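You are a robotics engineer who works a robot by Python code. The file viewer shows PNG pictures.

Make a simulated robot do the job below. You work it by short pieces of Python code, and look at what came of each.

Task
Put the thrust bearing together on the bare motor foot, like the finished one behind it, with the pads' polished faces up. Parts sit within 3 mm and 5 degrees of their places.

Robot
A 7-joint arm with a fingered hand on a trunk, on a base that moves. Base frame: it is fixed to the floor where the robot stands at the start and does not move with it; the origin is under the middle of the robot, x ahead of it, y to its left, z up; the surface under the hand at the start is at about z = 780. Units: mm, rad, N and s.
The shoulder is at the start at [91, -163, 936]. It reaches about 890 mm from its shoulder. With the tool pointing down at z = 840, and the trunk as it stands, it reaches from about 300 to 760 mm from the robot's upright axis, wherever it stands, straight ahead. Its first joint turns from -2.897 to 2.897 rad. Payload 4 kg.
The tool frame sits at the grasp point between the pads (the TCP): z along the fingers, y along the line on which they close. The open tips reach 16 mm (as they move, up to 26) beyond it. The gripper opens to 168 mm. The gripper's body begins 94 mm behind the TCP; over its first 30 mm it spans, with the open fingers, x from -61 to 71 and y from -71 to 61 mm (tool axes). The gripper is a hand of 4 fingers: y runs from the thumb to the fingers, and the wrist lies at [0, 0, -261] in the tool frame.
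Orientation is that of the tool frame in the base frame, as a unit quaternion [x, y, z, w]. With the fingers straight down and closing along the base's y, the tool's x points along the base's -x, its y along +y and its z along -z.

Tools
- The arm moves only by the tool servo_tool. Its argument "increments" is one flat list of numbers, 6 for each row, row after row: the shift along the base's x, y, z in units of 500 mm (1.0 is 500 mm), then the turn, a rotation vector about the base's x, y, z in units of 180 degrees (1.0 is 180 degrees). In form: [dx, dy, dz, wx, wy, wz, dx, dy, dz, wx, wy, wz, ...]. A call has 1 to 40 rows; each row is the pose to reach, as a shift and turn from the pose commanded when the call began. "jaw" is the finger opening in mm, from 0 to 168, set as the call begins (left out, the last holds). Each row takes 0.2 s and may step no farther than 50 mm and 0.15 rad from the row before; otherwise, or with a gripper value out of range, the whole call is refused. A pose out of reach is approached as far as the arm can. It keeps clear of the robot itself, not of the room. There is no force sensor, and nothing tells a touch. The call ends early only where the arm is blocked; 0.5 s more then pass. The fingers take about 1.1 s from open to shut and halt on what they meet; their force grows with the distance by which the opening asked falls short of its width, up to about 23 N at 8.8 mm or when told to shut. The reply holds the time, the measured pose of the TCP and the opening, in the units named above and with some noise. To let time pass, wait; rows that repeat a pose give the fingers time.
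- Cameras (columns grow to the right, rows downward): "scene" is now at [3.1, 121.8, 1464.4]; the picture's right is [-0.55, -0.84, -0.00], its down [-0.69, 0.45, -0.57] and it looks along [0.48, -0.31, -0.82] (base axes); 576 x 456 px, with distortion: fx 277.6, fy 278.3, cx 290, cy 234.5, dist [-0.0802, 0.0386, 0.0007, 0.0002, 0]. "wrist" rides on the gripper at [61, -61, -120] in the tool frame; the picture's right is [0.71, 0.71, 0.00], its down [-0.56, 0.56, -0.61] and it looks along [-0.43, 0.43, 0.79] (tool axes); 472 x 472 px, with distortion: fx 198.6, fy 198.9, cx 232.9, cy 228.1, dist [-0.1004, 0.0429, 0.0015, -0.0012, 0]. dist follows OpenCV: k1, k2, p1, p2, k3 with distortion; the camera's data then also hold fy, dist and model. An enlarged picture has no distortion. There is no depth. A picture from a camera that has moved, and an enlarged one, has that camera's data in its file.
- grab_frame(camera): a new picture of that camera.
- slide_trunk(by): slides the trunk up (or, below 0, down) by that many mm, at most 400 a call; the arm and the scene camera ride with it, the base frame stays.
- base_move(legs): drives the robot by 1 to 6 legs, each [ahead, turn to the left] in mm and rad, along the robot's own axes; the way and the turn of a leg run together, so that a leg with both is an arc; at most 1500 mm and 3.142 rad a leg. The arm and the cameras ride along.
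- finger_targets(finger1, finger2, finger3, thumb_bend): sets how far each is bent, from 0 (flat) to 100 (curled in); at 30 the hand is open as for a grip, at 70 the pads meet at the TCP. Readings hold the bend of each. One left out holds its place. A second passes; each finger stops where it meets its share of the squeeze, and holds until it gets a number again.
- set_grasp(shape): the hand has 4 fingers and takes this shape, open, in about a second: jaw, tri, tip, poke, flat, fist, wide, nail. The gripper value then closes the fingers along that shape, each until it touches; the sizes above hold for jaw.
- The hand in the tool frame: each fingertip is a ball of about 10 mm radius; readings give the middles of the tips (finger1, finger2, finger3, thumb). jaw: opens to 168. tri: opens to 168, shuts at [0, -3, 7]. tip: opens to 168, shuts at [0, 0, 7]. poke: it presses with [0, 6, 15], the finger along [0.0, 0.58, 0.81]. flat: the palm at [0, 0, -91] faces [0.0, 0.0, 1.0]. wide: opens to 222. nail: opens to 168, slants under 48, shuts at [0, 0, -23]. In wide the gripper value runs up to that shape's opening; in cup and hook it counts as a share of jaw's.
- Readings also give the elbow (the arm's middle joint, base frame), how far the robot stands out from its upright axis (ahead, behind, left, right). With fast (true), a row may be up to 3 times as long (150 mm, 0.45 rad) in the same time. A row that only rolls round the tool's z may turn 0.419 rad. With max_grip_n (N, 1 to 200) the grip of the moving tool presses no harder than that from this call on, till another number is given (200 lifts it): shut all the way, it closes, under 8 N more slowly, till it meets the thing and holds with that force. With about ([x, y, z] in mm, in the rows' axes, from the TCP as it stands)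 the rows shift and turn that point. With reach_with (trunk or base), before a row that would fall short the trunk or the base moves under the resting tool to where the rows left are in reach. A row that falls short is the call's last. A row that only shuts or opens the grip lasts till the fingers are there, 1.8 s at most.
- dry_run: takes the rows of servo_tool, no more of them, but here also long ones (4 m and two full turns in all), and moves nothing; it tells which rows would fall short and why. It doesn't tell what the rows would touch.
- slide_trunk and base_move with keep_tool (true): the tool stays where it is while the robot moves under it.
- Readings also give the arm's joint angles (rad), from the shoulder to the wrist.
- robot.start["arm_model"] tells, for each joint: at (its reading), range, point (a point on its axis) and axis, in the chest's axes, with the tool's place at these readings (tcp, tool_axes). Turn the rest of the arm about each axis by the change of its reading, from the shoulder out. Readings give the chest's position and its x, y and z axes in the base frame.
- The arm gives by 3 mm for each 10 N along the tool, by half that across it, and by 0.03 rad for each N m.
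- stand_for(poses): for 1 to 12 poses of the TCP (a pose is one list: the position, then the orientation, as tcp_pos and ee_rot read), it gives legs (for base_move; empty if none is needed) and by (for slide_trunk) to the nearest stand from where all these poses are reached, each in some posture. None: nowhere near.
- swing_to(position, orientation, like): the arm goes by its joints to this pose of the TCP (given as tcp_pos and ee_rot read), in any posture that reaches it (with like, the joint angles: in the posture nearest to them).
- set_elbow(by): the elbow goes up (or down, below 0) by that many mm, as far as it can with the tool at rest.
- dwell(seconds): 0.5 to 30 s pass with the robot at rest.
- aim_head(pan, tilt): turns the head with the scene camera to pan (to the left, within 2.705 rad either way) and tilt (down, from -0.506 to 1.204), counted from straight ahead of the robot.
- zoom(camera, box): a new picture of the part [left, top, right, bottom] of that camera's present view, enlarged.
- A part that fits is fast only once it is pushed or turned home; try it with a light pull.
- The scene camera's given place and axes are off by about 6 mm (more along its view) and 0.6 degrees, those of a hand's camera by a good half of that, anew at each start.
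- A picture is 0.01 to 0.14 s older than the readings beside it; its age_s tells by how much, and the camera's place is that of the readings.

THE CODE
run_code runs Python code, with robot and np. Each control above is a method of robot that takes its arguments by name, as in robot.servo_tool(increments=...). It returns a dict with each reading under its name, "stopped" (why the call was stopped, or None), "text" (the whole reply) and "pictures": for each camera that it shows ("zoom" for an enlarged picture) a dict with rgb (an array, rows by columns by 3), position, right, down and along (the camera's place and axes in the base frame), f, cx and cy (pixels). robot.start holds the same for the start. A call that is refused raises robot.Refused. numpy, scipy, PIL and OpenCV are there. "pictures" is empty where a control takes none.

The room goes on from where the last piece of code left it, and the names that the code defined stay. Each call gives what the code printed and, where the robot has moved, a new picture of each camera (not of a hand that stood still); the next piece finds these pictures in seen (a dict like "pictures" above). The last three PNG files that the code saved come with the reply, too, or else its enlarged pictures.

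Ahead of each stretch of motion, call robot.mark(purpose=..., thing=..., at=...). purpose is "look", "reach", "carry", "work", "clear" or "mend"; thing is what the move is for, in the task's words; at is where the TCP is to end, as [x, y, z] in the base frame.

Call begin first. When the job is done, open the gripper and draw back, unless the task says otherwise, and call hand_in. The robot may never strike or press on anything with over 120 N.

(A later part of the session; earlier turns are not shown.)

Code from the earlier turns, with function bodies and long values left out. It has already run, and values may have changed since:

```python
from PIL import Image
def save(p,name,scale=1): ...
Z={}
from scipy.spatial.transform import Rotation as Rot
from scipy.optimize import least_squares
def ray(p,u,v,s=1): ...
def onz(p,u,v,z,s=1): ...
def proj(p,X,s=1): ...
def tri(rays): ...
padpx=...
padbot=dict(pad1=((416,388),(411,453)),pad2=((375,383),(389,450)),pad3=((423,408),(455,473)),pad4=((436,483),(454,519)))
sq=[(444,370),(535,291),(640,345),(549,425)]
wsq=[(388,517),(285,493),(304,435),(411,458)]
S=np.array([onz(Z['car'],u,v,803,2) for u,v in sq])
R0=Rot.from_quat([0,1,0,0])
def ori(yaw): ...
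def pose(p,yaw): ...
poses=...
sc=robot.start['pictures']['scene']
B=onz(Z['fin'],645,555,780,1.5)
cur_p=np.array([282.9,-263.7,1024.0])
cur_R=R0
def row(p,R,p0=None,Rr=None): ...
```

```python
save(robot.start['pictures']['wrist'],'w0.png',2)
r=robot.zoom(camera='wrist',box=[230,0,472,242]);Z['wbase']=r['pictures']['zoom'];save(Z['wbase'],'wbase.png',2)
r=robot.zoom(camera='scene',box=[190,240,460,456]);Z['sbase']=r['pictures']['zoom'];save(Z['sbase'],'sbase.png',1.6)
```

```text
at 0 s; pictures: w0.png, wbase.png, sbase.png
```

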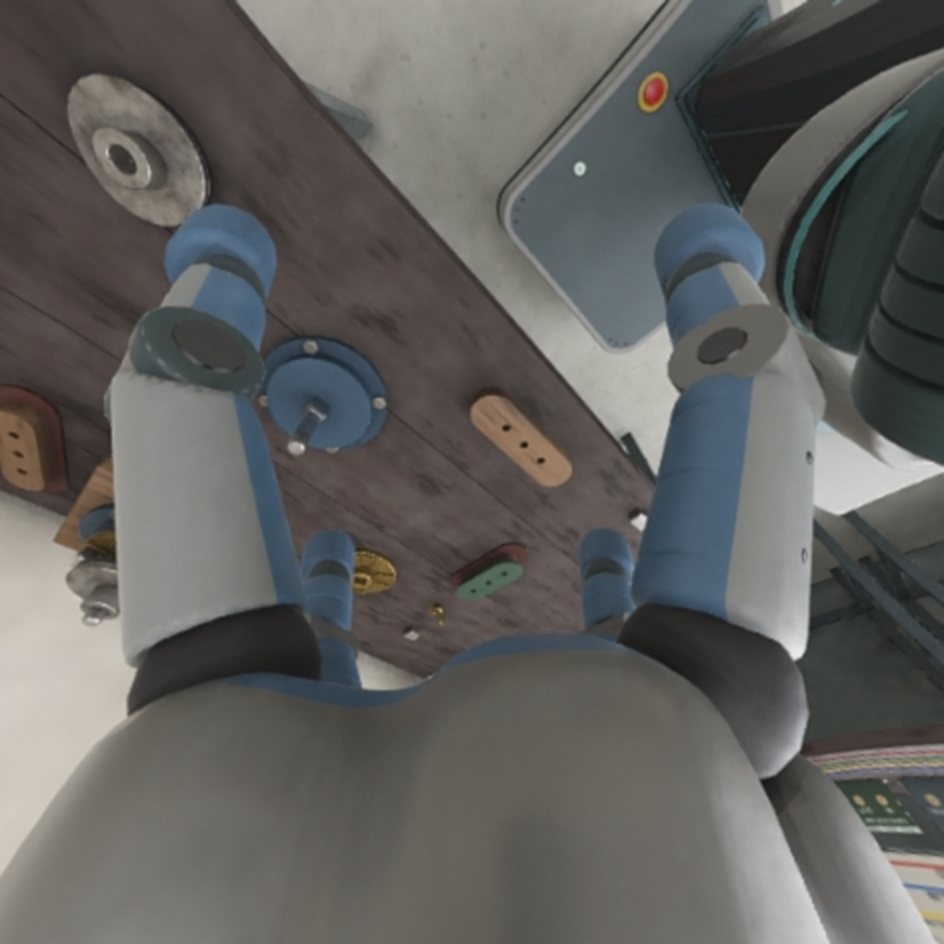

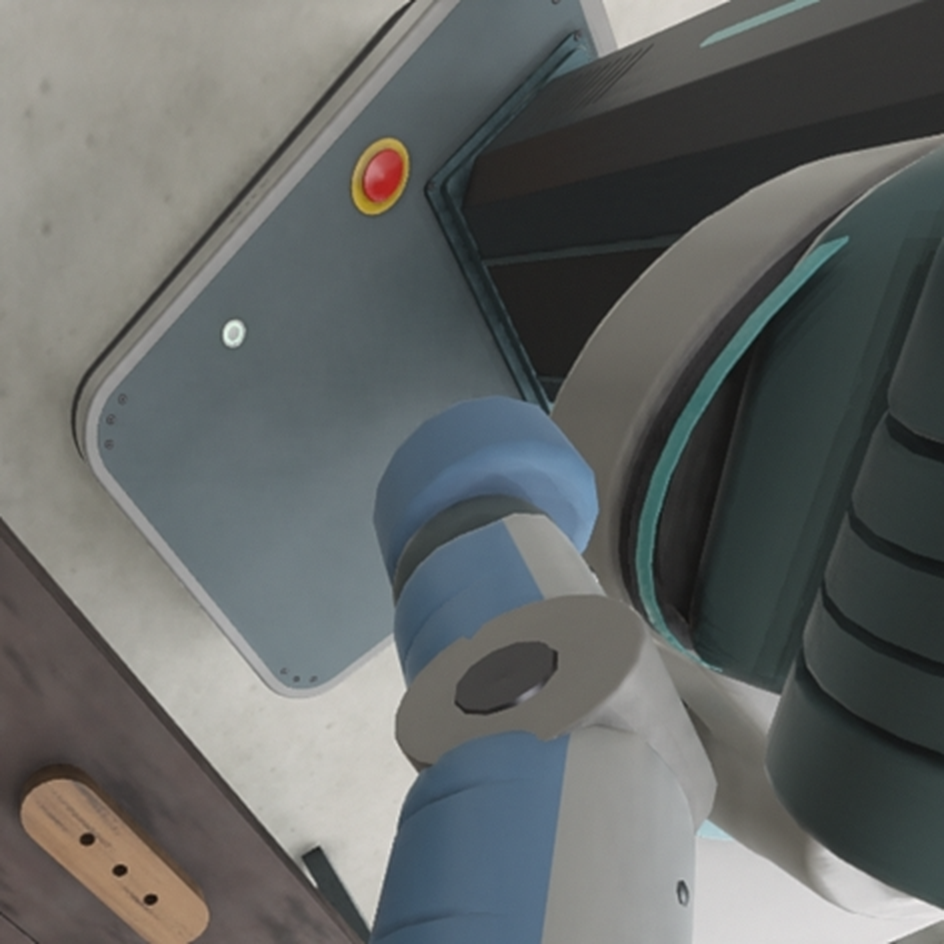

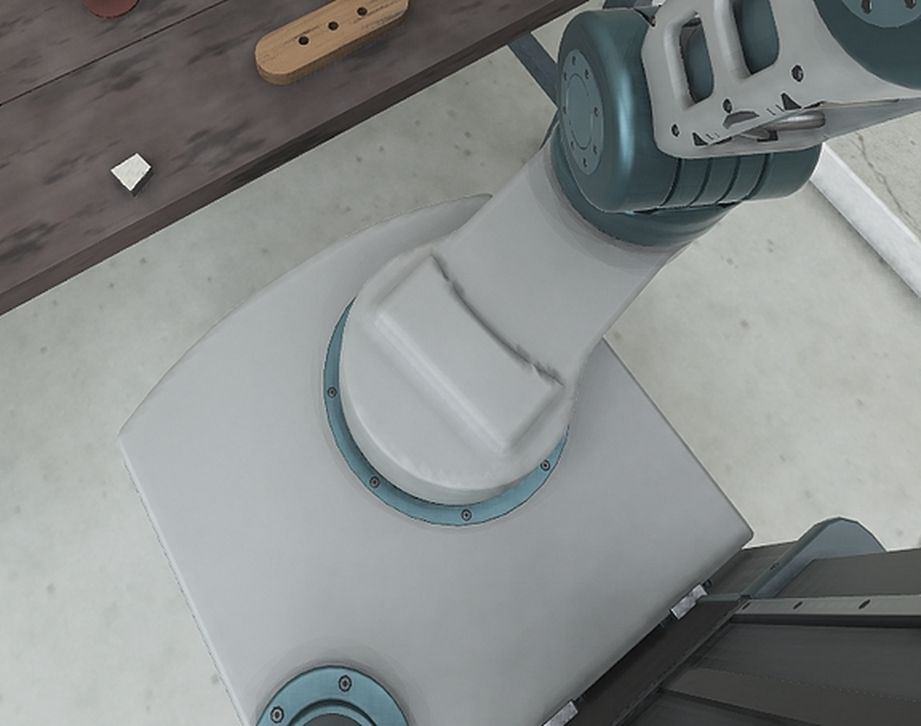

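```python
from scipy.ndimage import map_coordinates, gaussian_filter
from PIL import ImageDraw
def circ(c,r,z,a0=0,a1=360,n=90):
    a=np.radians(np.linspace(a0,a1,n)); return np.stack([c[0]+r*np.cos(a),c[1]+r*np.sin(a),np.full(n,float(z))],1)
def overlay(p,curves,name,s=2,crop=None):
    im=Image.fromarray(np.asarray(p['rgb']).astype(np.uint8)); im=im.resize((int(im.width*s),int(im.height*s)),Image.LANCZOS)
    d=ImageDraw.Draw(im)
    for C in curves:
        uv=proj(p,C,s)
        if len(uv)==1: d.ellipse([uv[0,0]-2,uv[0,1]-2,uv[0,0]+2,uv[0,1]+2],outline=(255,0,0))
        else: d.line([tuple(x) for x in uv],fill=(255,0,0),width=1)
    if crop: im=im.crop(crop)
    im.save(name)
def rres(p,pts,c,r,z,s): return [np.linalg.norm(onz(p,u,v,z,s)[:2]-c)-r for u,v in pts]
# carrier
p=Z['car']
top=[(197,465),(520,690),(917,395),(580,180),(300,625),(800,610),(400,672),(893,310),(460,195),(210,385),(680,668)]
bot=[(530,733),(400,716),(680,711),(800,655)]
ht=[(420,372),(665,345),(530,445),(560,273),(460,430),(620,420),(470,298)]
hb=[(548,511),(490,500),(610,495)]
def f(x):
    c=x[:2];return rres(p,top,c,x[2],780+x[3],2)+rres(p,bot,c,x[2],780,2)+rres(p,ht,c,x[4],780+x[5],2)+rres(p,hb,c,x[4],780+x[3],2)
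s=least_squares(f,[683,-85,45,8,16,23]);print('carrier',s.x,np.abs(s.fun).max());x=s.x
pk=[[(262,567),(407,474),(507,521),(402,641)],[(628,506),(709,437),(868,485),(747,599)],[(700,183),(836,255),(700,349)],[(244,333),(372,224),(398,388)]]
for q in pk:
    P=np.array([onz(p,u,v,780+x[3]+3,2)[:2]-x[:2] for u,v in q]);a=np.radians(22.4);print((P@np.array([[np.cos(a),-np.sin(a)],[np.sin(a),np.cos(a)]])).round(1).tolist())
overlay(p,[circ(x,x[2],780),circ(x,x[2],780+x[3]),circ(x,x[4],780+x[3]),circ(x,x[4],780+x[5])],'o1.png')
# foot
p=Z['foot2']
ft=[(255,470),(570,689),(400,650),(300,575),(700,673),(520,225),(750,268),(330,305)]
fb=[(570,745),(400,705),(700,730)]
flt=[(570,814),(300,720),(750,785),(172,490)]
flb=[(570,843),(320,765),(750,815)]
pt=[(571,145),(647,141),(608,114),(608,170)]
def f(x):
    c=x[:2];return rres(p,ft,c,x[2],780+x[3],2)+rres(p,fb,c,x[2],780+x[5],2)+rres(p,flt,c,x[4],780+x[5],2)+rres(p,flb,c,x[4],780,2)+rres(p,pt,c,x[6],780+x[7],2)
s=least_squares(f,[470,-285,47,20,58,7,5,85]);print('foot',s.x,np.abs(s.fun).max());x=s.x
print([ (onz(p,u,v,780+x[3],2)[:2]-x[:2]).round(2) for u,v in [(497,440),(556,502),(646,463)]])
B=onz(p,556,502,780+x[3],2)
for uv in [(563,430),(567,404)]: print(tri([ray(p,*uv,2),(B,np.array([0,0,1.]))]))
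print('post dia',np.linalg.norm(onz(p,552,200,855,2)-onz(p,648,205,855,2)))
overlay(p,[circ(x,x[2],780+x[3]),circ(x,x[2],780+x[5]),circ(x,x[4],780+x[5]),circ(x,x[4],780),circ(x,x[6],780+x[7])],'o2.png')
```

```text
carrier [684.59 -85.71  49.65   8.68  16.51  21.32] 1.046743928214724
[[13.0, 45.2], [8.6, 20.9], [-8.6, 19.9], [-11.9, 44.7]]
[[-20.3, 8.4], [-20.8, -7.9], [-44.7, -13.2], [-45.1, 12.5]]
[[13.2, -45.6], [-12.1, -45.3], [-8.6, -20.2]]
[[45.8, 13.3], [45.9, -13.0], [20.9, 9.2]]
foot [ 468.73 -285.39   51.83   21.08   65.28    7.64    5.98   90.25] 1.1005053305839638
[array([8.54, 9.03]), array([-7.77,  8.97]), array([-8.9 , -8.43])]
(array([ 461.02, -276.35,  818.1 ]), [0.1, 0.1])
(array([ 460.97, -276.41,  824.15]), [0.01, 0.01])
post dia 14.966109266640736
at 0 s; pictures: o1.png, o2.png
```

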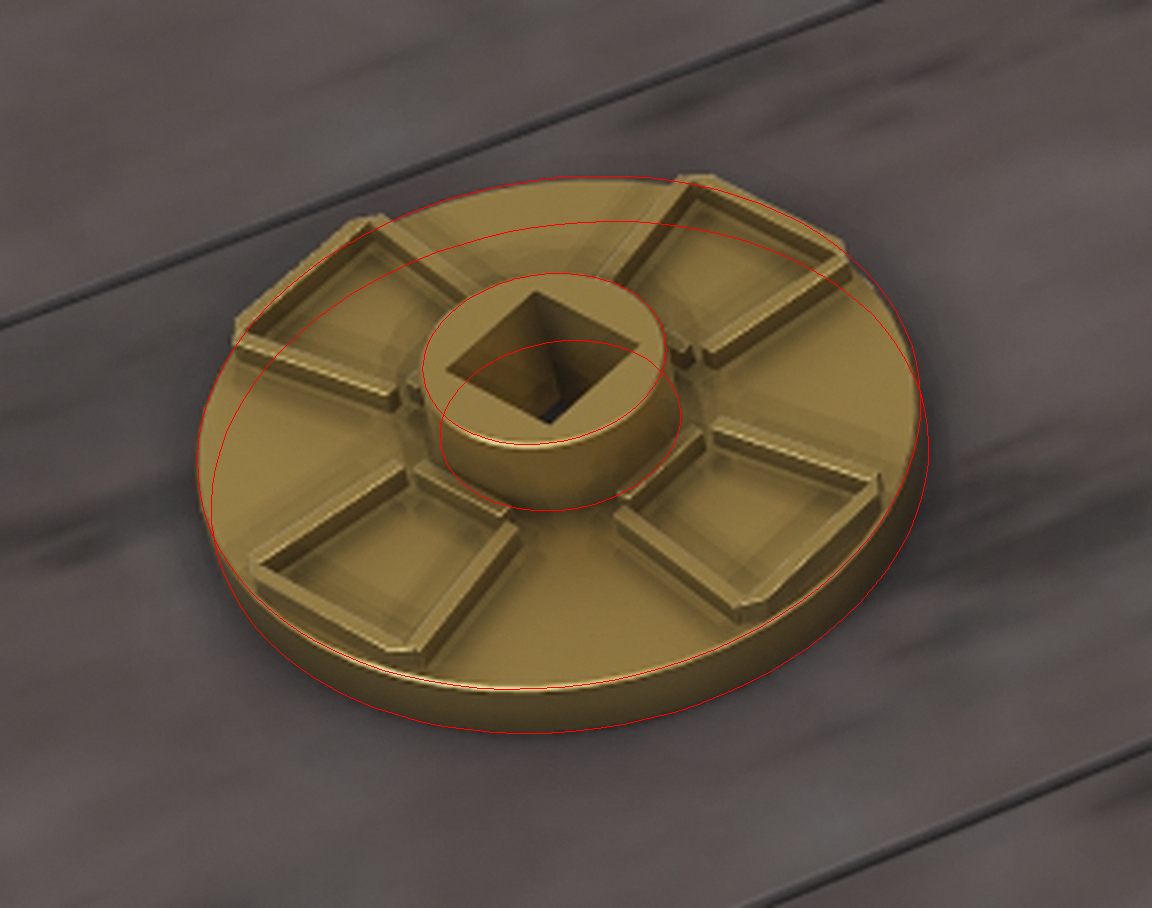

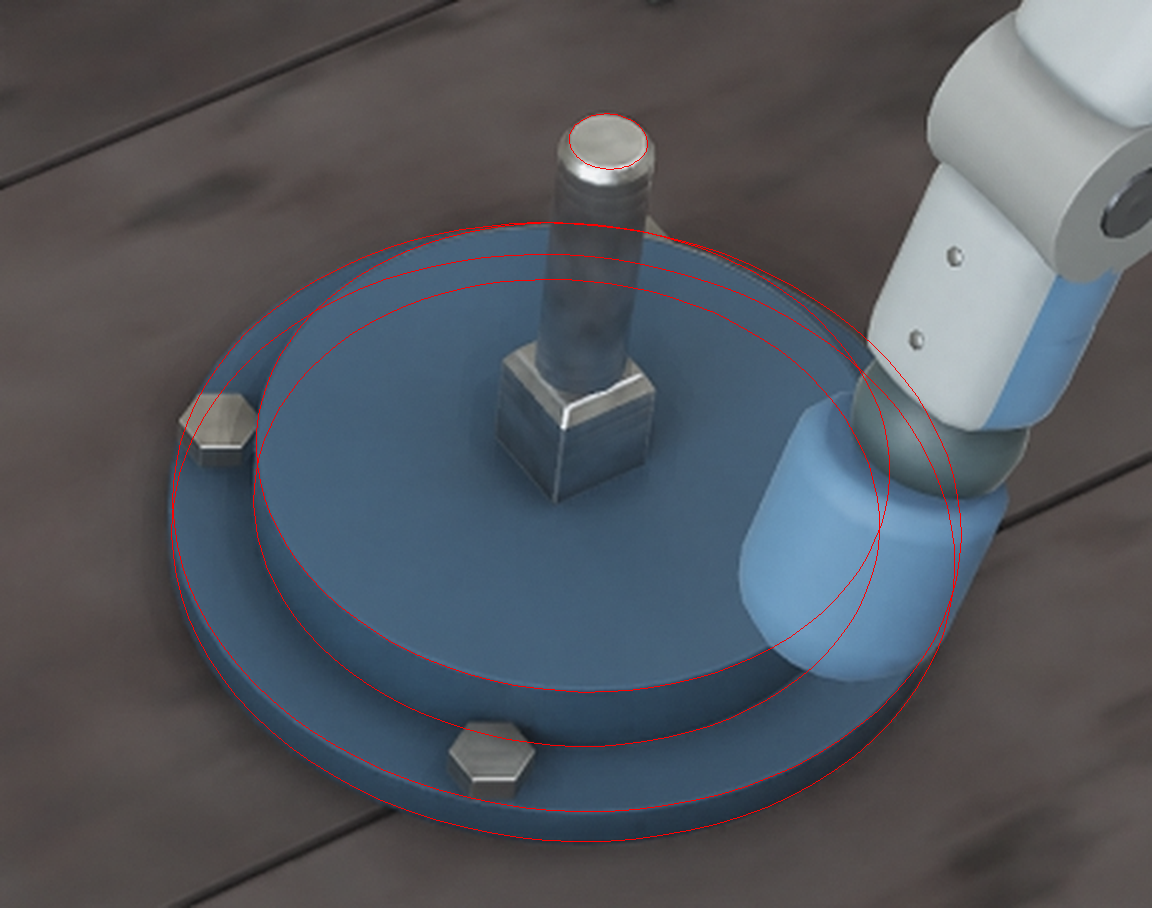

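```python
r=robot.grab_frame(camera='wrist');print(r.keys());print(r['text'])
L=[robot.grab_frame(camera='wrist') for i in range(8)]
for r in L: print(r.get('tcp_pos'),r.get('ee_rot'),r['pictures']['wrist']['position'],np.array(r['pictures']['wrist']['along'])*100)
```

```text
dict_keys(['stopped', 'text', 'taken', 'pictures'])
taken
None None [ 221.  -324.9 1144.5] [ 43.52  43.51 -78.82]
None None [ 221.  -324.9 1144.5] [ 43.52  43.51 -78.82]
None None [ 221.  -324.9 1144.5] [ 43.52  43.51 -78.82]
None None [ 221.  -324.9 1144.5] [ 43.52  43.51 -78.82]
None None [ 221.  -324.9 1144.5] [ 43.52  43.51 -78.82]
None None [ 221.  -324.9 1144.5] [ 43.52  43.51 -78.82]
None None [ 221.  -324.9 1144.5] [ 43.52  43.51 -78.82]
None None [ 221.  -324.9 1144.5] [ 43.52  43.51 -78.82]
at 0 s; pictures: none, as the robot has not moved
```

```python
from scipy.interpolate import PchipInterpolator
cmd_p=np.array([282.5,-264.0,1024.7]); cmd_yaw=0.0
LOG=[]
def rd(r):
    Rm=Rot.from_quat(r['ee_rot']); e=(Rm*R0.inv()).as_euler('ZYX',degrees=True)
    print('t',r['time_s'],'stop',r['stopped'],'tcp',r['tcp_pos'],'cmd',cmd_p.round(2),'yaw/pitch/roll',e,'cmdyaw',round(cmd_yaw,2),'gap',r['finger_gap'],'bend',r['bend'])
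    print('  tips',r['fingertips'],'j',r['joint angles'],'trunk',r['trunk travel left (down, up)'])
def path_rows(wps,step=42,rstep=0.135,minrows=2,ease=True):
    P=np.array([list(cmd_p)+[cmd_yaw]]+[list(w) for w in wps],float)
    d=np.maximum(np.linalg.norm(np.diff(P[:,:3],axis=0),axis=1)/step,np.abs(np.radians(np.diff(P[:,3])))/rstep)
    s=np.r_[0,np.cumsum(np.maximum(d,1e-6))]
    F=PchipInterpolator(s,P,axis=0)
    ss=np.linspace(0,s[-1],600); Q=F(ss)
    dd=np.maximum(np.linalg.norm(np.diff(Q[:,:3],axis=0),axis=1)/step,np.abs(np.radians(np.diff(Q[:,3])))/rstep)
    u=np.r_[0,np.cumsum(dd+1e-12)]; U=u[-1]
    n=max(minrows,int(np.ceil(U+(2 if ease and U>1.5 else 0))))
    v=np.ones(n)
    if ease and n>=4: v[0]=v[-1]=0.33; v[1]=v[-2]=0.7
    t=np.cumsum(v)/v.sum()*U
    return F(np.interp(t,u,ss))
def to_inc(Q):
    inc=[]
    for q in Q:
        dy=((q[3]-cmd_yaw+180)%360-180)
        inc+=list((q[:3]-cmd_p)/500)+[0,0,dy/180]
    return [float(a) for a in inc]
def go(wps,hold=0,dry=False,step=42,rstep=0.135,minrows=2,ease=True,**kw):
    global cmd_p,cmd_yaw,last
    Q=path_rows(wps,step,rstep,minrows,ease)
    if hold: Q=np.vstack([Q]+[Q[-1:]]*hold)
    if dry:
        print(len(Q),robot.dry_run(increments=to_inc(Q))['text']); return Q
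    r=robot.servo_tool(increments=to_inc(Q),**kw)
    cmd_p=Q[-1,:3].copy(); cmd_yaw=float(Q[-1,3]); last=r; LOG.append((cmd_p.copy(),cmd_yaw,r)); rd(r)
    return r
go([[560,-140,965,-15],[682,-85,885,-22.6]],dry=True)
robot.mark(purpose='reach',thing='brass pad carrier',at=[682,-85,815])
r=go([[560,-140,965,-15],[682,-85,885,-22.6]],jaw=62)
print(r['pictures'].keys())
```

```text
14 every row is in reach
fingertips at the last pose, as now bent (base frame): [[596.0, -49.0, 877.0], [718.0, 1.0, 877.0], [768.0, -120.0, 877.0], [647.0, -171.0, 877.0]]
t 4.0 stop None tcp [684.4, -83.5, 883.9] cmd [682. -85. 885.] yaw/pitch/roll [-22.73   0.34  -0.07] cmdyaw -22.6 gap 61.6 bend [55.0, 55.0, 55.0, 55.0]
  tips [[40.2, -0.2, 5.8], [0.5, 40.1, 6.7], [-39.9, 0.5, 6.9], [-0.6, -40.5, 7.0]] j [0.511, -0.501, 0.696, 1.176, -0.007, 1.272, -1.178] trunk [-500.0, 90.0]
dict_keys([])
at 4 s; pictures: scene, wrist
```

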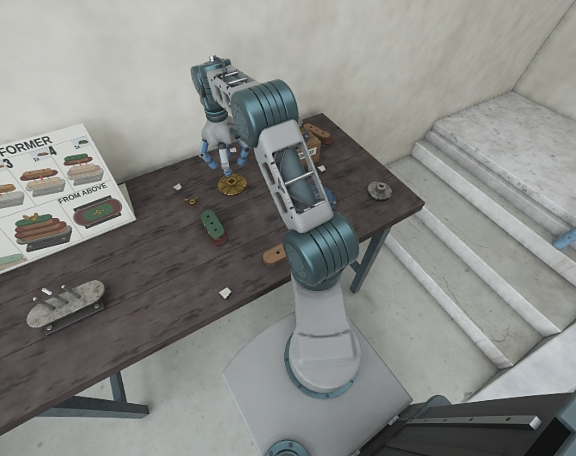

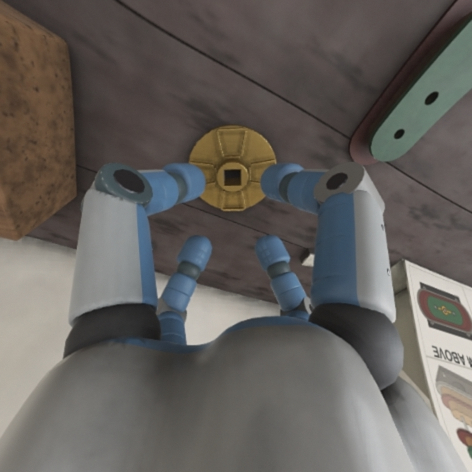

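```python
def zm(n,cam,b,s=2):
    r=robot.zoom(camera=cam,box=[float(x) for x in b]); Z[n]=r['pictures']['zoom']; Z[n]['cam']=cam; Z[n]['read']=last; save(Z[n],n+'.png',s); return Z[n]
zm('w1car','wrist',[183,118,283,218]); zm('s1hand','scene',[180,115,275,200]); zm('w1tips','wrist',[140,130,330,320])
print({a:b for a,b in Z['w1car'].items() if a not in('rgb','read')})
print({a:b for a,b in Z['s1hand'].items() if a not in('rgb','read')})
print(last['text'])
```

```text
{'position': array([ 604.1, -117.3, 1004.6]), 'right': array([-0.38,  0.92,  0.  ]), 'down': array([0.73, 0.3 , 0.61]), 'along': array([ 0.56,  0.24, -0.79]), 'f': 901.1, 'cx': 234.7, 'cy': 517.8, 'age_s': 0.081, 'cam': 'wrist'}
{'position': array([   3.3,  121.9, 1464.4]), 'right': array([-0.55, -0.84,  0.  ]), 'down': array([-0.69,  0.45, -0.57]), 'along': array([ 0.48, -0.31, -0.82]), 'f': 1436.3, 'cx': 618.6, 'cy': 632.5, 'age_s': 0.086, 'cam': 'scene'}
time_s: 4.0
tcp_pos: [684.4, -83.5, 883.9]
ee_rot: [0.197, 0.98, 0.0, -0.003]
finger_gap: 61.6
shape: jaw
bend: [55.0, 55.0, 55.0, 55.0]
fingertips: [[40.2, -0.2, 5.8], [0.5, 40.1, 6.7], [-39.9, 0.5, 6.9], [-0.6, -40.5, 7.0]]
joint angles: [0.511, -0.501, 0.696, 1.176, -0.007, 1.272, -1.178]
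elbow: [403.9, -83.1, 1193.2]
joints allow a turn about the tool's z of: [4.363, -2.967]
trunk travel left (down, up): [-500.0, 90.0]
robot x, y, heading: [-3.4, 3.3, -0.003]
stands out: [766.0, 255.0, 267.0, 267.0]
chest position: [-1.1, -0.9, 1019.2]
chest axes: [[1.0, 0.0, -0.0001], [0.0, 1.0, 0.0], [0.0001, 0.0, 1.0]]
head pan, tilt: [-0.578, 0.962]
at 4 s; pictures: w1car.png, s1hand.png, w1tips.png
```

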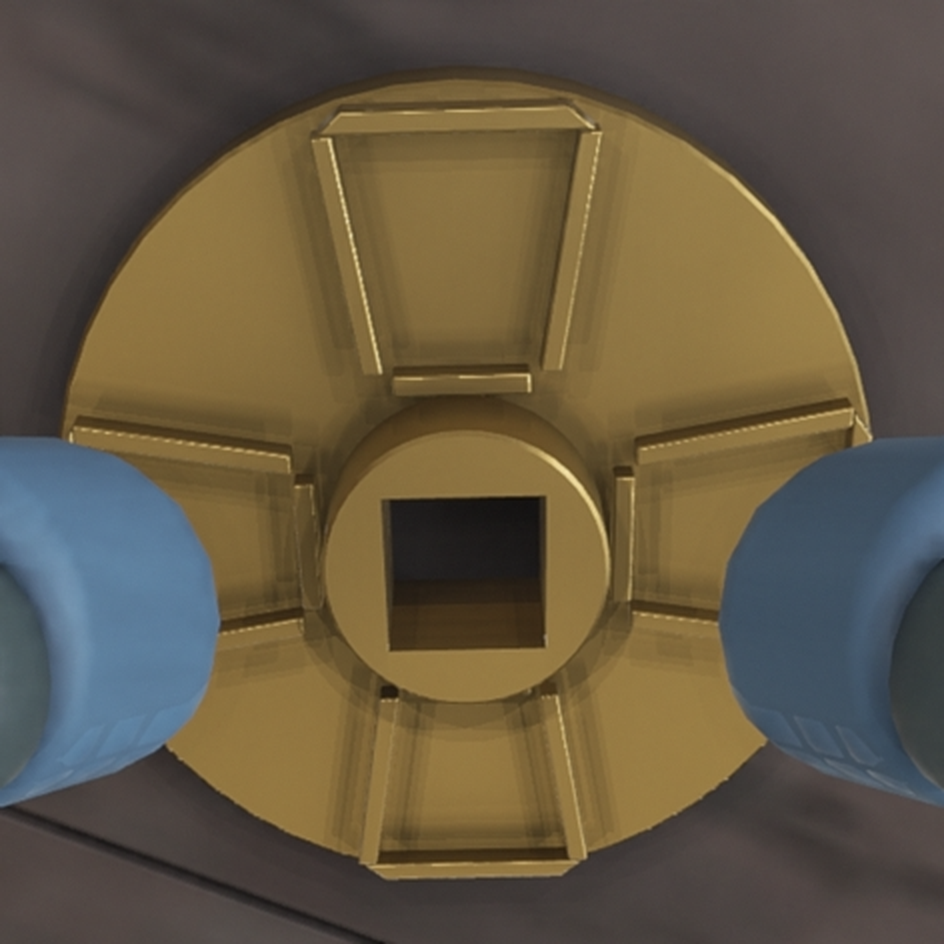

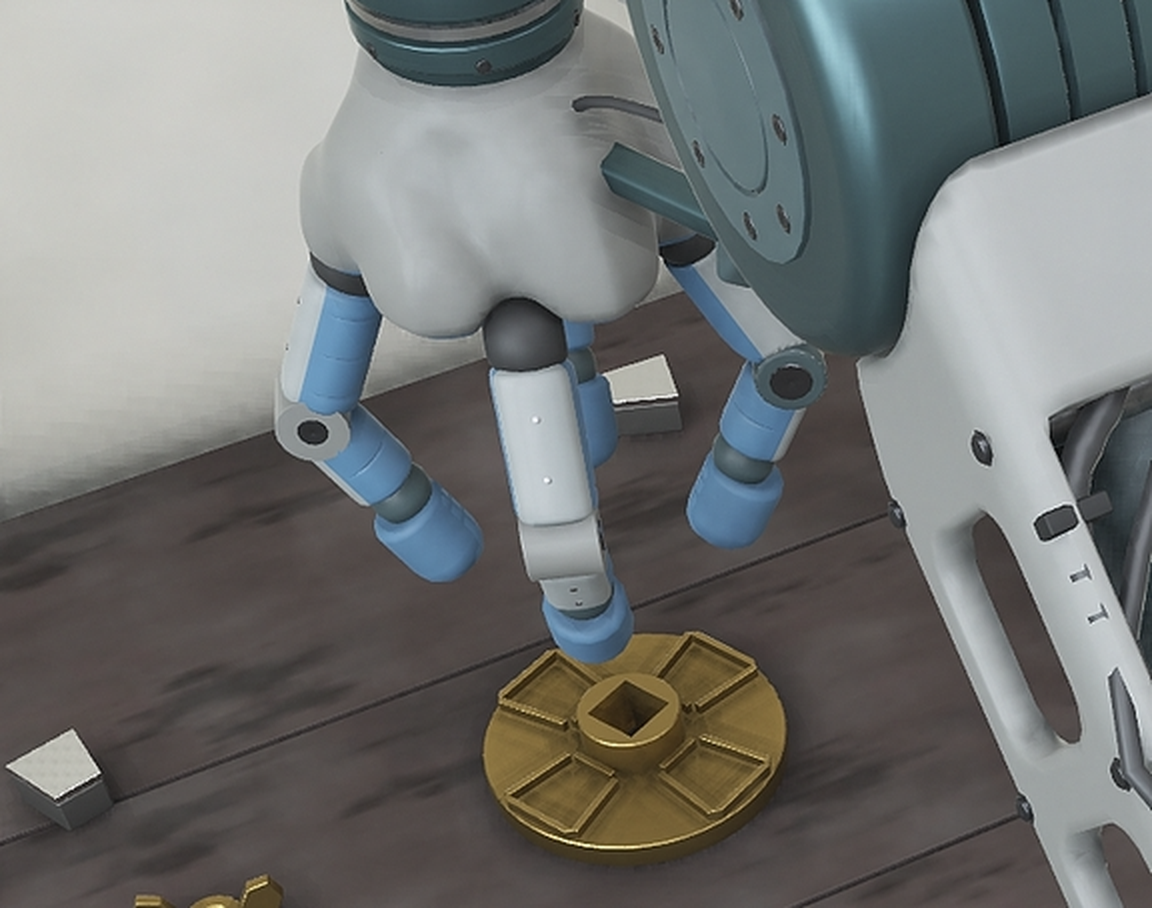

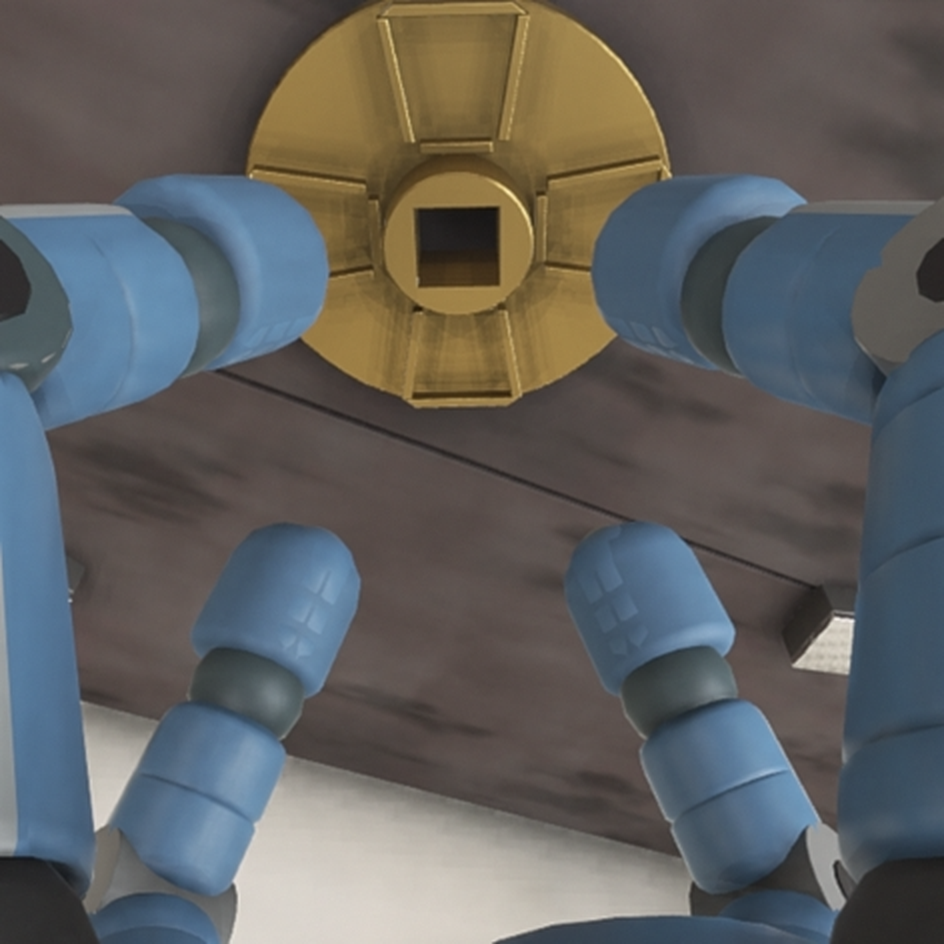

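```python
import copy
al=np.array([-0.4352,0.4352,0.7882]);al/=np.linalg.norm(al);ri=np.array([1,1,0])/2**.5;dn=np.cross(al,ri)
RCT=np.stack([ri,dn,al],1); PCT=np.array([61.,-61,-120])
def camR(p):
    M=np.stack([p['right'],p['down'],p['along']],1);U,_,V=np.linalg.svd(M);return U@V
def toolpose(p):
    Rt=camR(p)@RCT.T; return np.array(p['position'])-Rt@PCT,Rt
def ypr(Rt): return (Rot.from_matrix(Rt)*R0.inv()).as_euler('ZYX',degrees=True)
for n in Z:
    if 'cam' not in Z[n]: Z[n]['cam']='wrist' if n[0]=='w' else 'scene'
for n in ['wfoot','w1car']:
    t,Rt=toolpose(Z[n]);print(t,ypr(Rt))
CAL=dict(wrist=np.zeros(6),scene=np.zeros(6))
def cal(p,C=None):
    C=CAL if C is None else C
    c=C[p.get('grp',p['cam'])];M=camR(p);q=dict(p)
    q['position']=np.array(p['position'])+M@c[:3];M=M@Rot.from_rotvec(np.radians(c[3:])).as_matrix()
    q['right'],q['down'],q['along']=M.T
    return q
def tipsil(p,c,linkdir,r=10.3,half=65):
    im=np.asarray(p['rgb']).astype(float); bl=gaussian_filter((im[...,2]-im[...,0])/(im.sum(2)+30),0.7)
    uv=proj(p,c)[0]; d=proj(p,c+linkdir)[0]-uv; a0=np.arctan2(d[1],d[0])
    rp=r*p['f']/((c-p['position'])@p['along']); out=[]
    for a in a0+np.radians(np.linspace(-half,half,15)):
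        t=np.arange(0.45*rp,1.7*rp,0.25); U=uv[0]+t*np.cos(a);V=uv[1]+t*np.sin(a)
        if U.min()<0 or V.min()<0 or U.max()>im.shape[1]-1 or V.max()>im.shape[0]-1: continue
        v=map_coordinates(bl,[V,U],order=1); g=np.gradient(v); i=np.argmin(g)
        if v[0]>0.1 and v[-1]<0.06: out.append((U[i],V[i]))
    return out
DIRS=np.array([[1,0,0],[0,1,0],[-1,0,0],[0,-1,0.]])
TIPOBS=[]
t,Rt=toolpose(Z['w1car'])
for n in ['w1tips','s1hand']:
    cur=[]
    for k in range(4):
        c=t+Rt@(DIRS[k]*40.2+[0,0,6.7]); ld=Rt@(-DIRS[k]*0.57+[0,0,0.82])
        pts=tipsil(Z[n],c,ld); print(n,k,len(pts))
        TIPOBS.append((n,'w1car',k,40.2,pts))
        cur+=[ray(Z[n],*q)[0]+100*ray(Z[n],*q)[1] for q in pts]+[c]
    overlay(Z[n],[np.array([c]) for c in cur],'o_'+n+'.png')
```

```text
[ 282.   -263.91 1024.5 ] [-0.01  0.   -0.  ]
[683.12 -84.26 884.16] [-22.54   0.32  -0.09]
w1tips 0 15
w1tips 1 15
w1tips 2 15
w1tips 3 15
s1hand 0 15
s1hand 1 15
s1hand 2 5
s1hand 3 15
at 4 s; pictures: o_w1tips.png, o_s1hand.png
```

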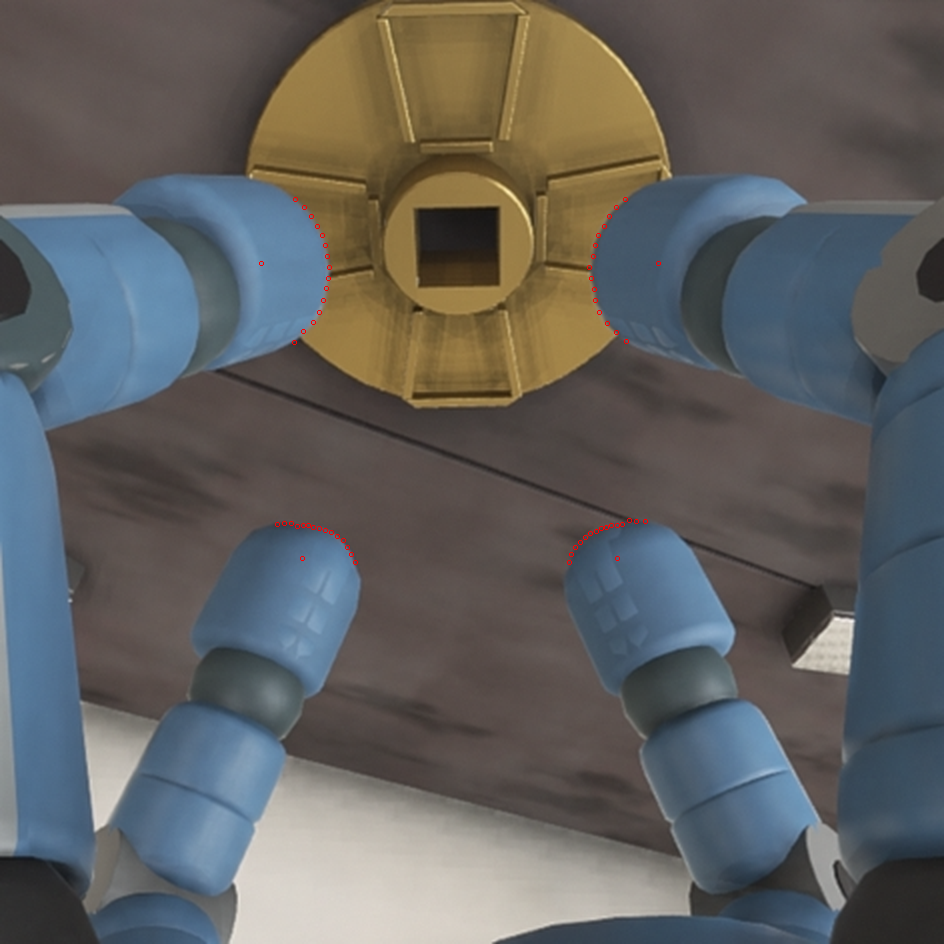

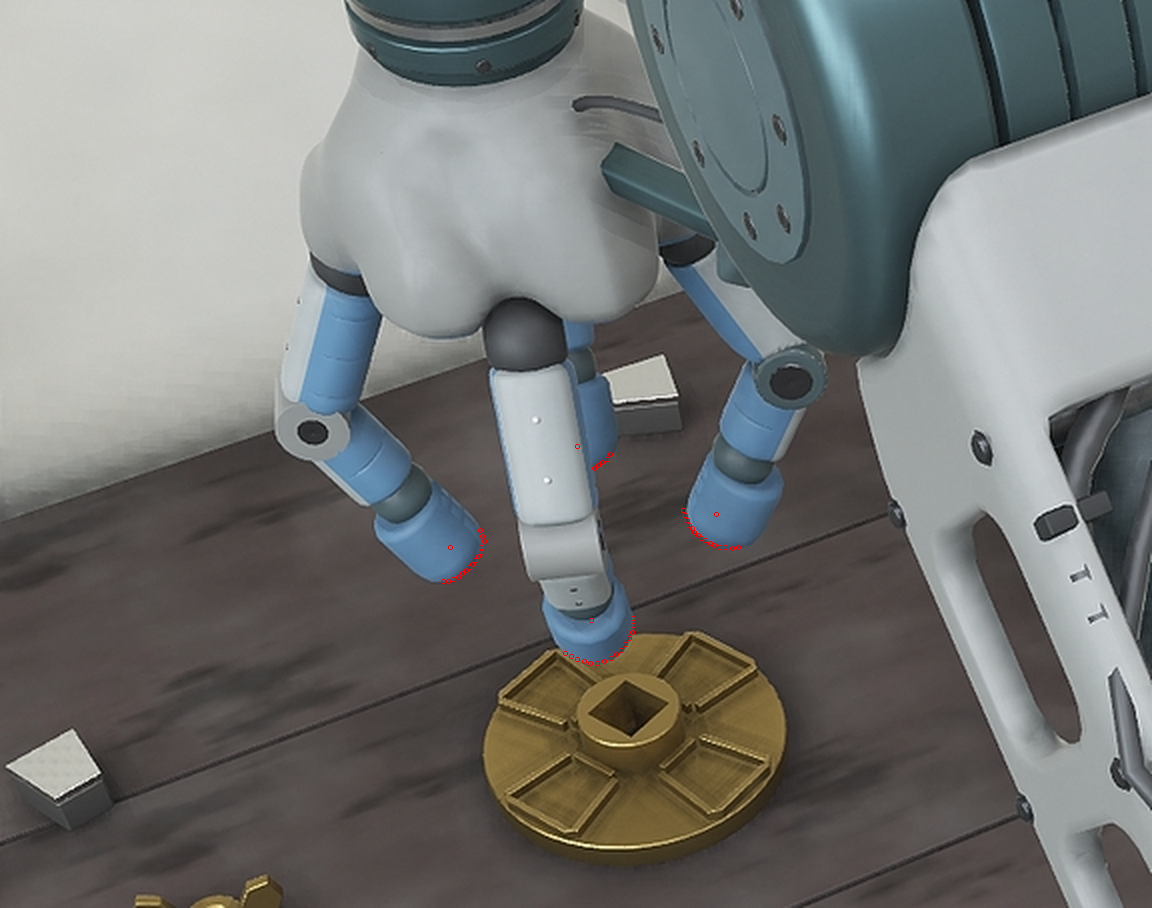

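```python
def rz(a):
    a=np.radians(a);return np.array([[np.cos(a),-np.sin(a)],[np.sin(a),np.cos(a)]])
PAR=dict(zt=780,pa=8.3,pb=12.2,pL=23.4,pH=15,ca=9.3,cH=21.3,fH=21,fP=90,fa=8.5,bR=58,bH=11,rH=30,tr=41,tz=5,tR=11,
 cx=683,cy=-85,cpsi=22.4,fx=469,fy=-285,fpsi=-2,rx=395,ry=-500,
 p1x=572,p1y=-384,p1f=-9,p2x=839,p2y=-164,p2f=-105,p3x=766,p3y=79,p3f=10,p4x=333,p4y=105,p4f=104)
for c in 'ws':
    for i in range(6): PAR[c+str(i)]=0
PRI={**{'w%d'%i:(0,2.0 if i<3 else 0.2) for i in range(6)},**{'s%d'%i:(0,4 if i<3 else 0.4) for i in range(6)},'zt':(780,8),'tr':(41,2),'tz':(5,2),'tR':(11,2)}
def padloc(P): return np.array([[P['pL']/2,P['pb']],[P['pL']/2,-P['pb']],[-P['pL']/2,-P['pa']],[-P['pL']/2,P['pa']]])
SQ=np.array([[1,1],[1,-1],[-1,-1],[-1,1.]])
def pt3(P,name):
    k=name[0]
    if k in('pad','padb'):
        _,i,j=name; xy=np.array([P['p%dx'%i],P['p%dy'%i]])+rz(P['p%df'%i])@padloc(P)[j]; return np.r_[xy,P['zt']+(P['pH'] if k=='pad' else 0)]
    if k=='hole': return np.r_[np.array([P['cx'],P['cy']])+rz(P['cpsi'])@SQ[name[1]]*P['ca'],P['zt']+P['cH']]
    if k=='post': return np.array([P['fx'],P['fy'],P['zt']+P['fP']])
    if k=='sq': return np.r_[np.array([P['fx'],P['fy']])+rz(P['fpsi'])@SQ[name[1]]*P['fa'],P['zt']+P['fH']]
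    if k=='bolt': return np.r_[np.array([P['fx'],P['fy']])+rz(P['fpsi'])@SQ[name[1]]*P['bR']/2**.5,P['zt']+P['bH']]
    if k=='run': return np.array([P['rx'],P['ry'],P['zt']+P['rH']])
    if k=='free': return np.array([P[name[1]+a] for a in 'xyz'])
OBS=[]
def ob(pic,s,name,uv): OBS.append((pic,s,name,np.array(uv,float)))
for i,order in {1:[0,1,2,3],2:[3,0,1,2],3:[0,1,2,3],4:[1,2,3,0]}.items():
    for uv,j in zip(padpx['pad%d'%i],order): ob('pad%d'%i,1.5,('pad',i,j),uv)
ob('pad1',1.5,('padb',1,3),(411,453));ob('pad2',1.5,('padb',2,2),(389,450));ob('pad3',1.5,('padb',3,3),(455,473));ob('pad4',1.5,('padb',4,0),(454,519))
for j,uv in enumerate([(377,508),(252,467),(338,416),(424,443)]): ob('wpad3',1.8,('pad',3,j),uv)
for j,uv in [(1,(470,528)),(2,(361,445)),(3,(461,369))]: ob('wpad4',1.8,('pad',4,j),uv)
for j in range(4):
    ob('car',2,('hole',j),sq[j]);ob('wcar',1.8,('hole',j),wsq[j]);ob('w1car',2,('hole',j),[(547,648),(386,650),(380,499),(546,495)][j])
ob('foot2',2,('post',),(609,141.5));ob('wfoot',1.8,('post',),(325,651))
ob('foot2',2,('bolt',3),(491,750));ob('wfoot',1.8,('bolt',3),(707,448));ob('foot2',2,('bolt',0),(218,420));ob('wfoot',1.8,('bolt',2),(385,188))
for j,uv in [(0,(497,440)),(3,(556,502)),(2,(646,463))]: ob('foot2',2,('sq',j),uv)
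ob('wfoot',1.8,('sq',3),(487,464));ob('wfoot',1.8,('sq',2),(420,413))
ob('run',1.5,('run',),(446,287));ob('wrun',1.8,('run',),(341,459))
def calof(P): return dict(wrist=np.array([P['w%d'%i] for i in range(6)]),scene=np.array([P['s%d'%i] for i in range(6)]))
def bundle(show=True,usetips=True):
    global PAR,CAL
    keys=list(PAR)
    def f(x,det=False):
        P=dict(zip(keys,x));C=calof(P);cp={};res=[];D=[]
        def G(n):
            if n not in cp: cp[n]=cal(Z[n],C)
            return cp[n]
        for pic,s,name,uv in OBS:
            p=G(pic);X=pt3(P,name);dist=(X-p['position'])@p['along']
            e=(proj(p,X,s)[0]-uv)/s/p['f']*dist
            res+=list(e/(0.15+dist*0.0004));D.append((pic,name,e.round(2)))
        if usetips:
          for pic,wp,k,rho,pts in TIPOBS:
            t,Rt=toolpose(Z[wp]);c=t+Rt@(DIRS[k]*P['tr']+[0,0,P['tz']]);p=G(pic);E=[]
            for q in pts:
                o,d=ray(p,*q);E.append(np.linalg.norm(np.cross(c-o,d))-P['tR'])
            res+=list(np.array(E)/1.0);D.append((pic,k,np.round([np.mean(E),np.std(E)],2)))
        res+=[(P[k]-m)/s for k,(m,s) in PRI.items()]
        return D if det else np.array(res)
    s=least_squares(f,[PAR[k] for k in keys],loss='soft_l1',f_scale=2)
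    PAR=dict(zip(keys,s.x));CAL=calof(PAR);sd=np.sqrt(np.diag(np.linalg.pinv(s.jac.T@s.jac)))
    print('; '.join('%s %.2f±%.2f'%(k,v,e) for k,v,e in zip(keys,s.x,sd)))
    if show:
        for d in f(s.x,True):
            if np.abs(d[2]).max()>0.45: print(d)
bundle()
```

```text
zt 781.29±1.86; pa 8.37±0.14; pb 12.32±0.16; pL 23.63±0.23; pH 15.00±0.44; ca 9.47±0.08; cH 20.87±0.82; fH 20.76±1.60; fP 90.18±1.57; fa 8.68±0.16; bR 59.27±0.25; bH 11.99±1.60; rH 26.90±3.86; tr 43.64±0.27; tz 3.93±1.55; tR 12.60±0.27; cx 683.07±0.53; cy -84.82±0.24; cpsi 23.39±0.46; fx 467.73±0.71; fy -287.61±0.49; fpsi -1.91±0.28; rx 387.18±1.84; ry -496.96±1.75; p1x 572.97±1.28; p1y -387.21±1.55; p1f -8.04±1.07; p2x 839.13±1.25; p2y -163.50±0.61; p2f -104.24±1.18; p3x 763.75±0.86; p3y 80.79±0.42; p3f 11.18±0.69; p4x 327.90±0.79; p4y 104.87±0.76; p4f 103.80±0.57; w0 0.03±0.31; w1 -2.46±0.94; w2 0.84±1.38; w3 -0.10±0.09; w4 -0.09±0.08; w5 0.20±0.11; s0 2.89±2.06; s1 1.88±2.29; s2 -7.00±2.22; s3 0.07±0.14; s4 0.01±0.15; s5 -0.43±0.12
('foot2', ('bolt', 3), array([0.62, 0.28]))
('foot2', ('sq', 0), array([ 0.01, -0.72]))
('foot2', ('sq', 2), array([-0.49,  0.  ]))
at 4 s; pictures: none, as the robot has not moved
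```

```python
def tp(n):
    t,Rt=toolpose(Z[n]);print(n,'tool',t,'ypr',ypr(Rt),'err',t-cmd_p);return t,Rt
r=go([[682,-85.5,828,-21.6]],jaw=48,step=30)
zm('w2car','wrist',[153,135,313,295]);zm('s2hand','scene',[200,150,265,202]);tp('w2car')
```

```text
t 5.3 stop None tcp [683.3, -86.9, 828.0] cmd [682.  -85.5 828. ] yaw/pitch/roll [-21.79  -0.13  -0.09] cmdyaw -21.6 gap 47.5 bend [59.0, 59.0, 59.0, 59.0]
  tips [[33.1, -0.1, 6.2], [0.1, 32.5, 5.7], [-33.4, -0.1, 6.5], [-0.4, -33.0, 6.9]] j [0.565, -0.574, 0.775, 1.25, 0.005, 1.117, -1.189] trunk [-500.0, 90.0]
w2car tool [682.53 -85.48 826.92] ypr [-21.81   0.03  -0.14] err [ 0.53  0.02 -1.08]
at 5 s; pictures: scene, wrist, w2car.png, s2hand.png
```

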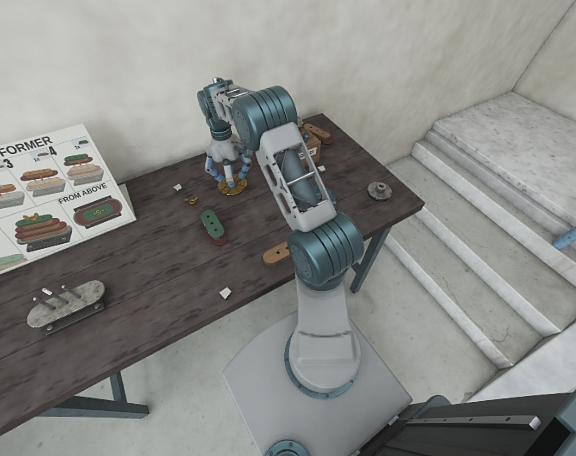

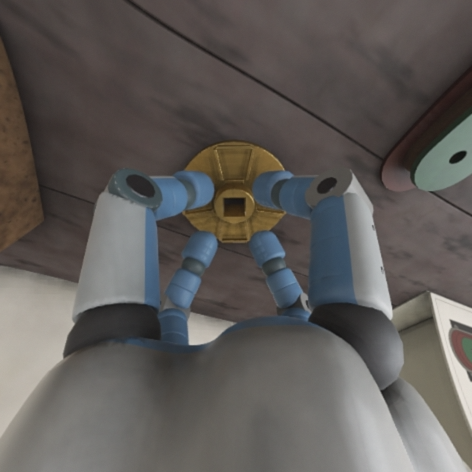

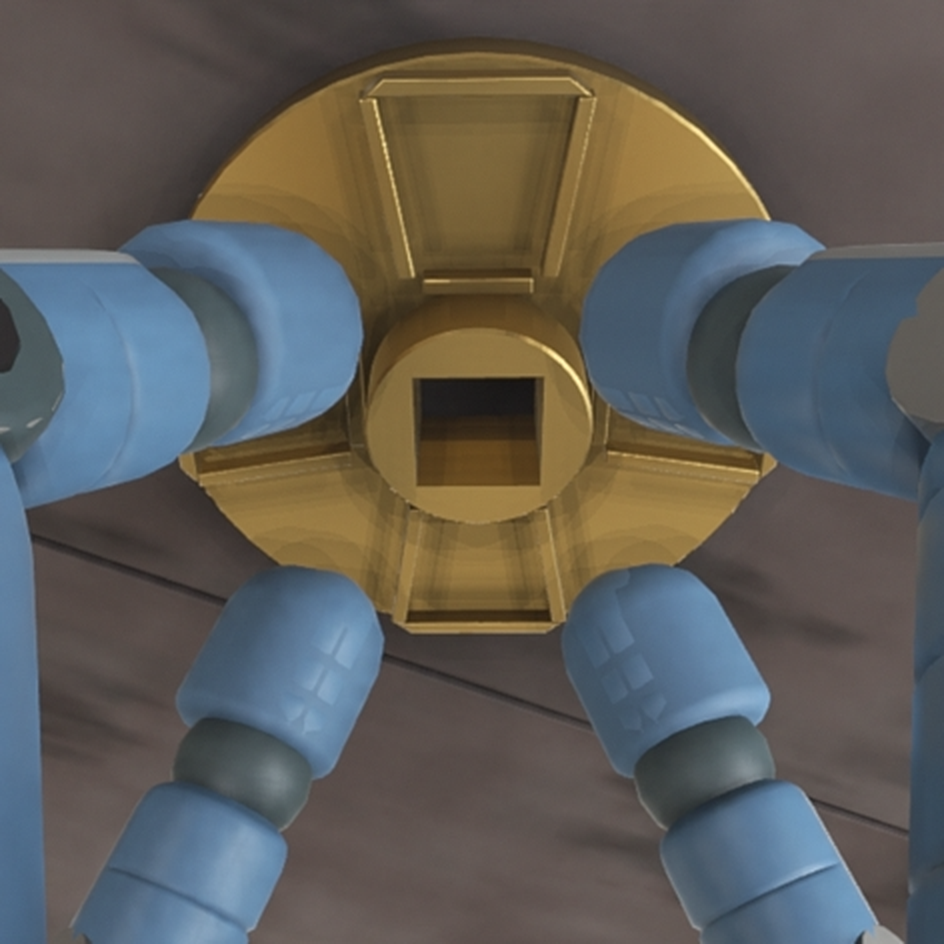

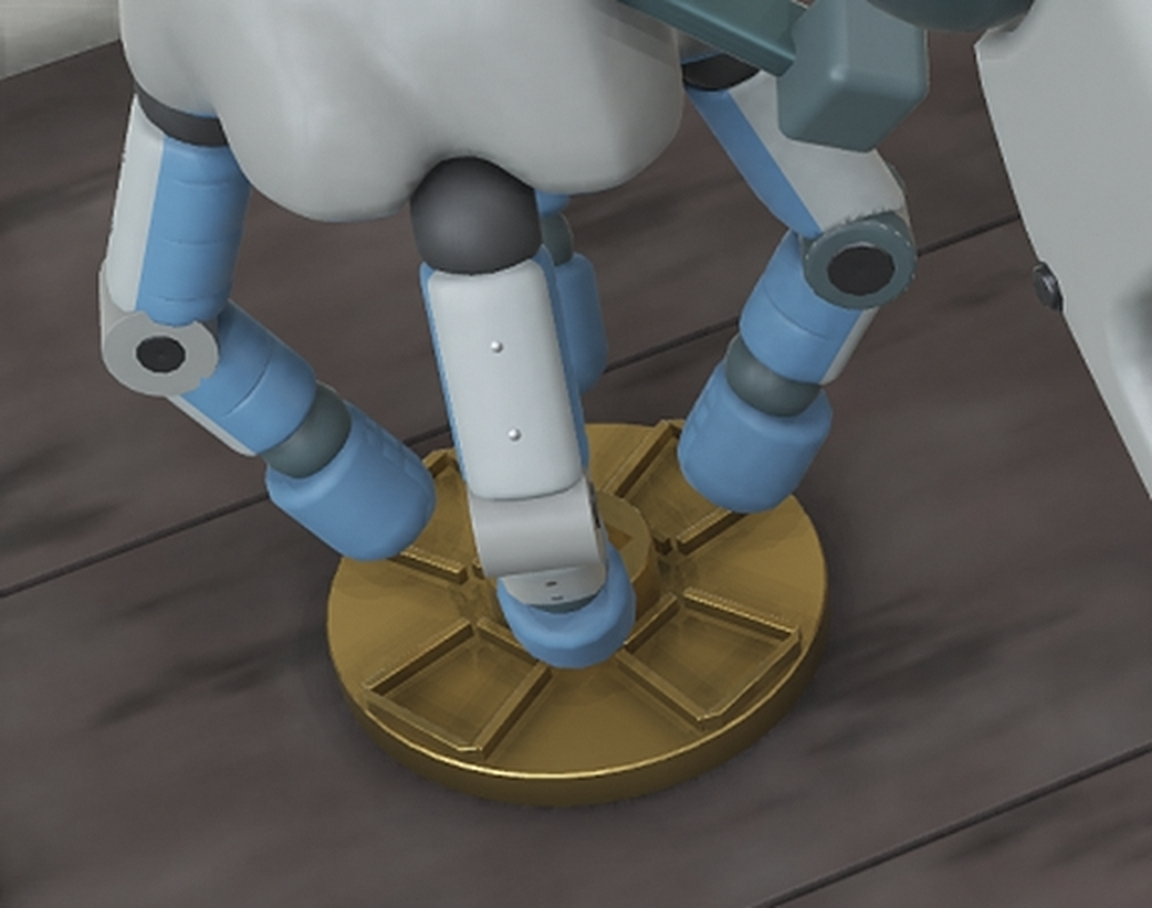

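```python
for j in range(4): ob('w2car',2,('hole',j),[(540,485),(416,486),(413,378),(543,376)][j])
bundle()
P=PAR
for n,pts in dict(w1car=[(332,136),(580,131),(544,369),(382,374),(393,378),(531,375),(325,115),(600,130),(313,138),(858,427),(636,464),(633,477),(291,474),(74,443)],w2car=[(375,98),(580,97),(545,275),(416,276),(424,280),(533,279),(361,99),(596,98)]).items():
    p=cal(Z[n]);print(n,[(rz(-P['cpsi'])@(onz(p,u,v,P['zt']+11.5,2)[:2]-[P['cx'],P['cy']])).round(1).tolist() for u,v in pts])
# knuckle centres (finger1 and thumb) from two cameras
t,Rt=toolpose(Z['w2car']);zm('w2full','wrist',[100,120,370,390])
```

```text
zt 783.98±1.79; pa 8.34±0.14; pb 12.27±0.16; pL 23.58±0.23; pH 14.90±0.44; ca 9.36±0.06; cH 19.66±0.75; fH 17.63±1.37; fP 86.97±1.30; fa 8.68±0.15; bR 59.31±0.25; bH 8.92±1.37; rH 21.33±3.52; tr 43.41±0.26; tz 3.27±1.59; tR 12.54±0.27; cx 683.07±0.48; cy -84.40±0.21; cpsi 23.31±0.37; fx 468.21±0.65; fy -286.51±0.39; fpsi -2.25±0.26; rx 387.99±1.75; ry -496.30±1.74; p1x 570.34±1.05; p1y -383.59±1.19; p1f -8.31±1.07; p2x 836.99±1.08; p2y -162.74±0.57; p2f -104.48±1.18; p3x 763.41±0.78; p3y 80.48±0.42; p3f 11.00±0.68; p4x 328.74±0.70; p4y 105.37±0.72; p4f 103.63±0.57; w0 -0.33±0.26; w1 -2.88±0.98; w2 1.39±1.39; w3 -0.34±0.06; w4 0.02±0.06; w5 0.41±0.10; s0 3.65±2.00; s1 1.67±2.26; s2 -4.58±2.02; s3 0.07±0.14; s4 -0.14±0.13; s5 -0.18±0.10
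('foot2', ('bolt', 3), array([0.5 , 0.37]))
('foot2', ('sq', 0), array([ 0.08, -0.75]))
('s1hand', 2, array([-0.46,  0.2 ]))
w1car [[-45.3, -13.0], [-45.2, 12.9], [-20.9, 9.3], [-20.7, -9.0], [-20.2, -7.8], [-20.2, 7.8], [-47.3, -13.6], [-45.3, 15.0], [-45.2, -15.0], [-13.5, 45.5], [-9.7, 20.1], [-8.2, 19.8], [-9.5, -20.2], [-13.7, -44.9]]
w2car [[-44.9, -12.8], [-44.8, 13.3], [-20.7, 9.7], [-20.7, -8.4], [-20.1, -7.3], [-20.1, 8.0], [-44.8, -14.6], [-44.7, 15.4]]
at 5 s; pictures: w2full.png
```

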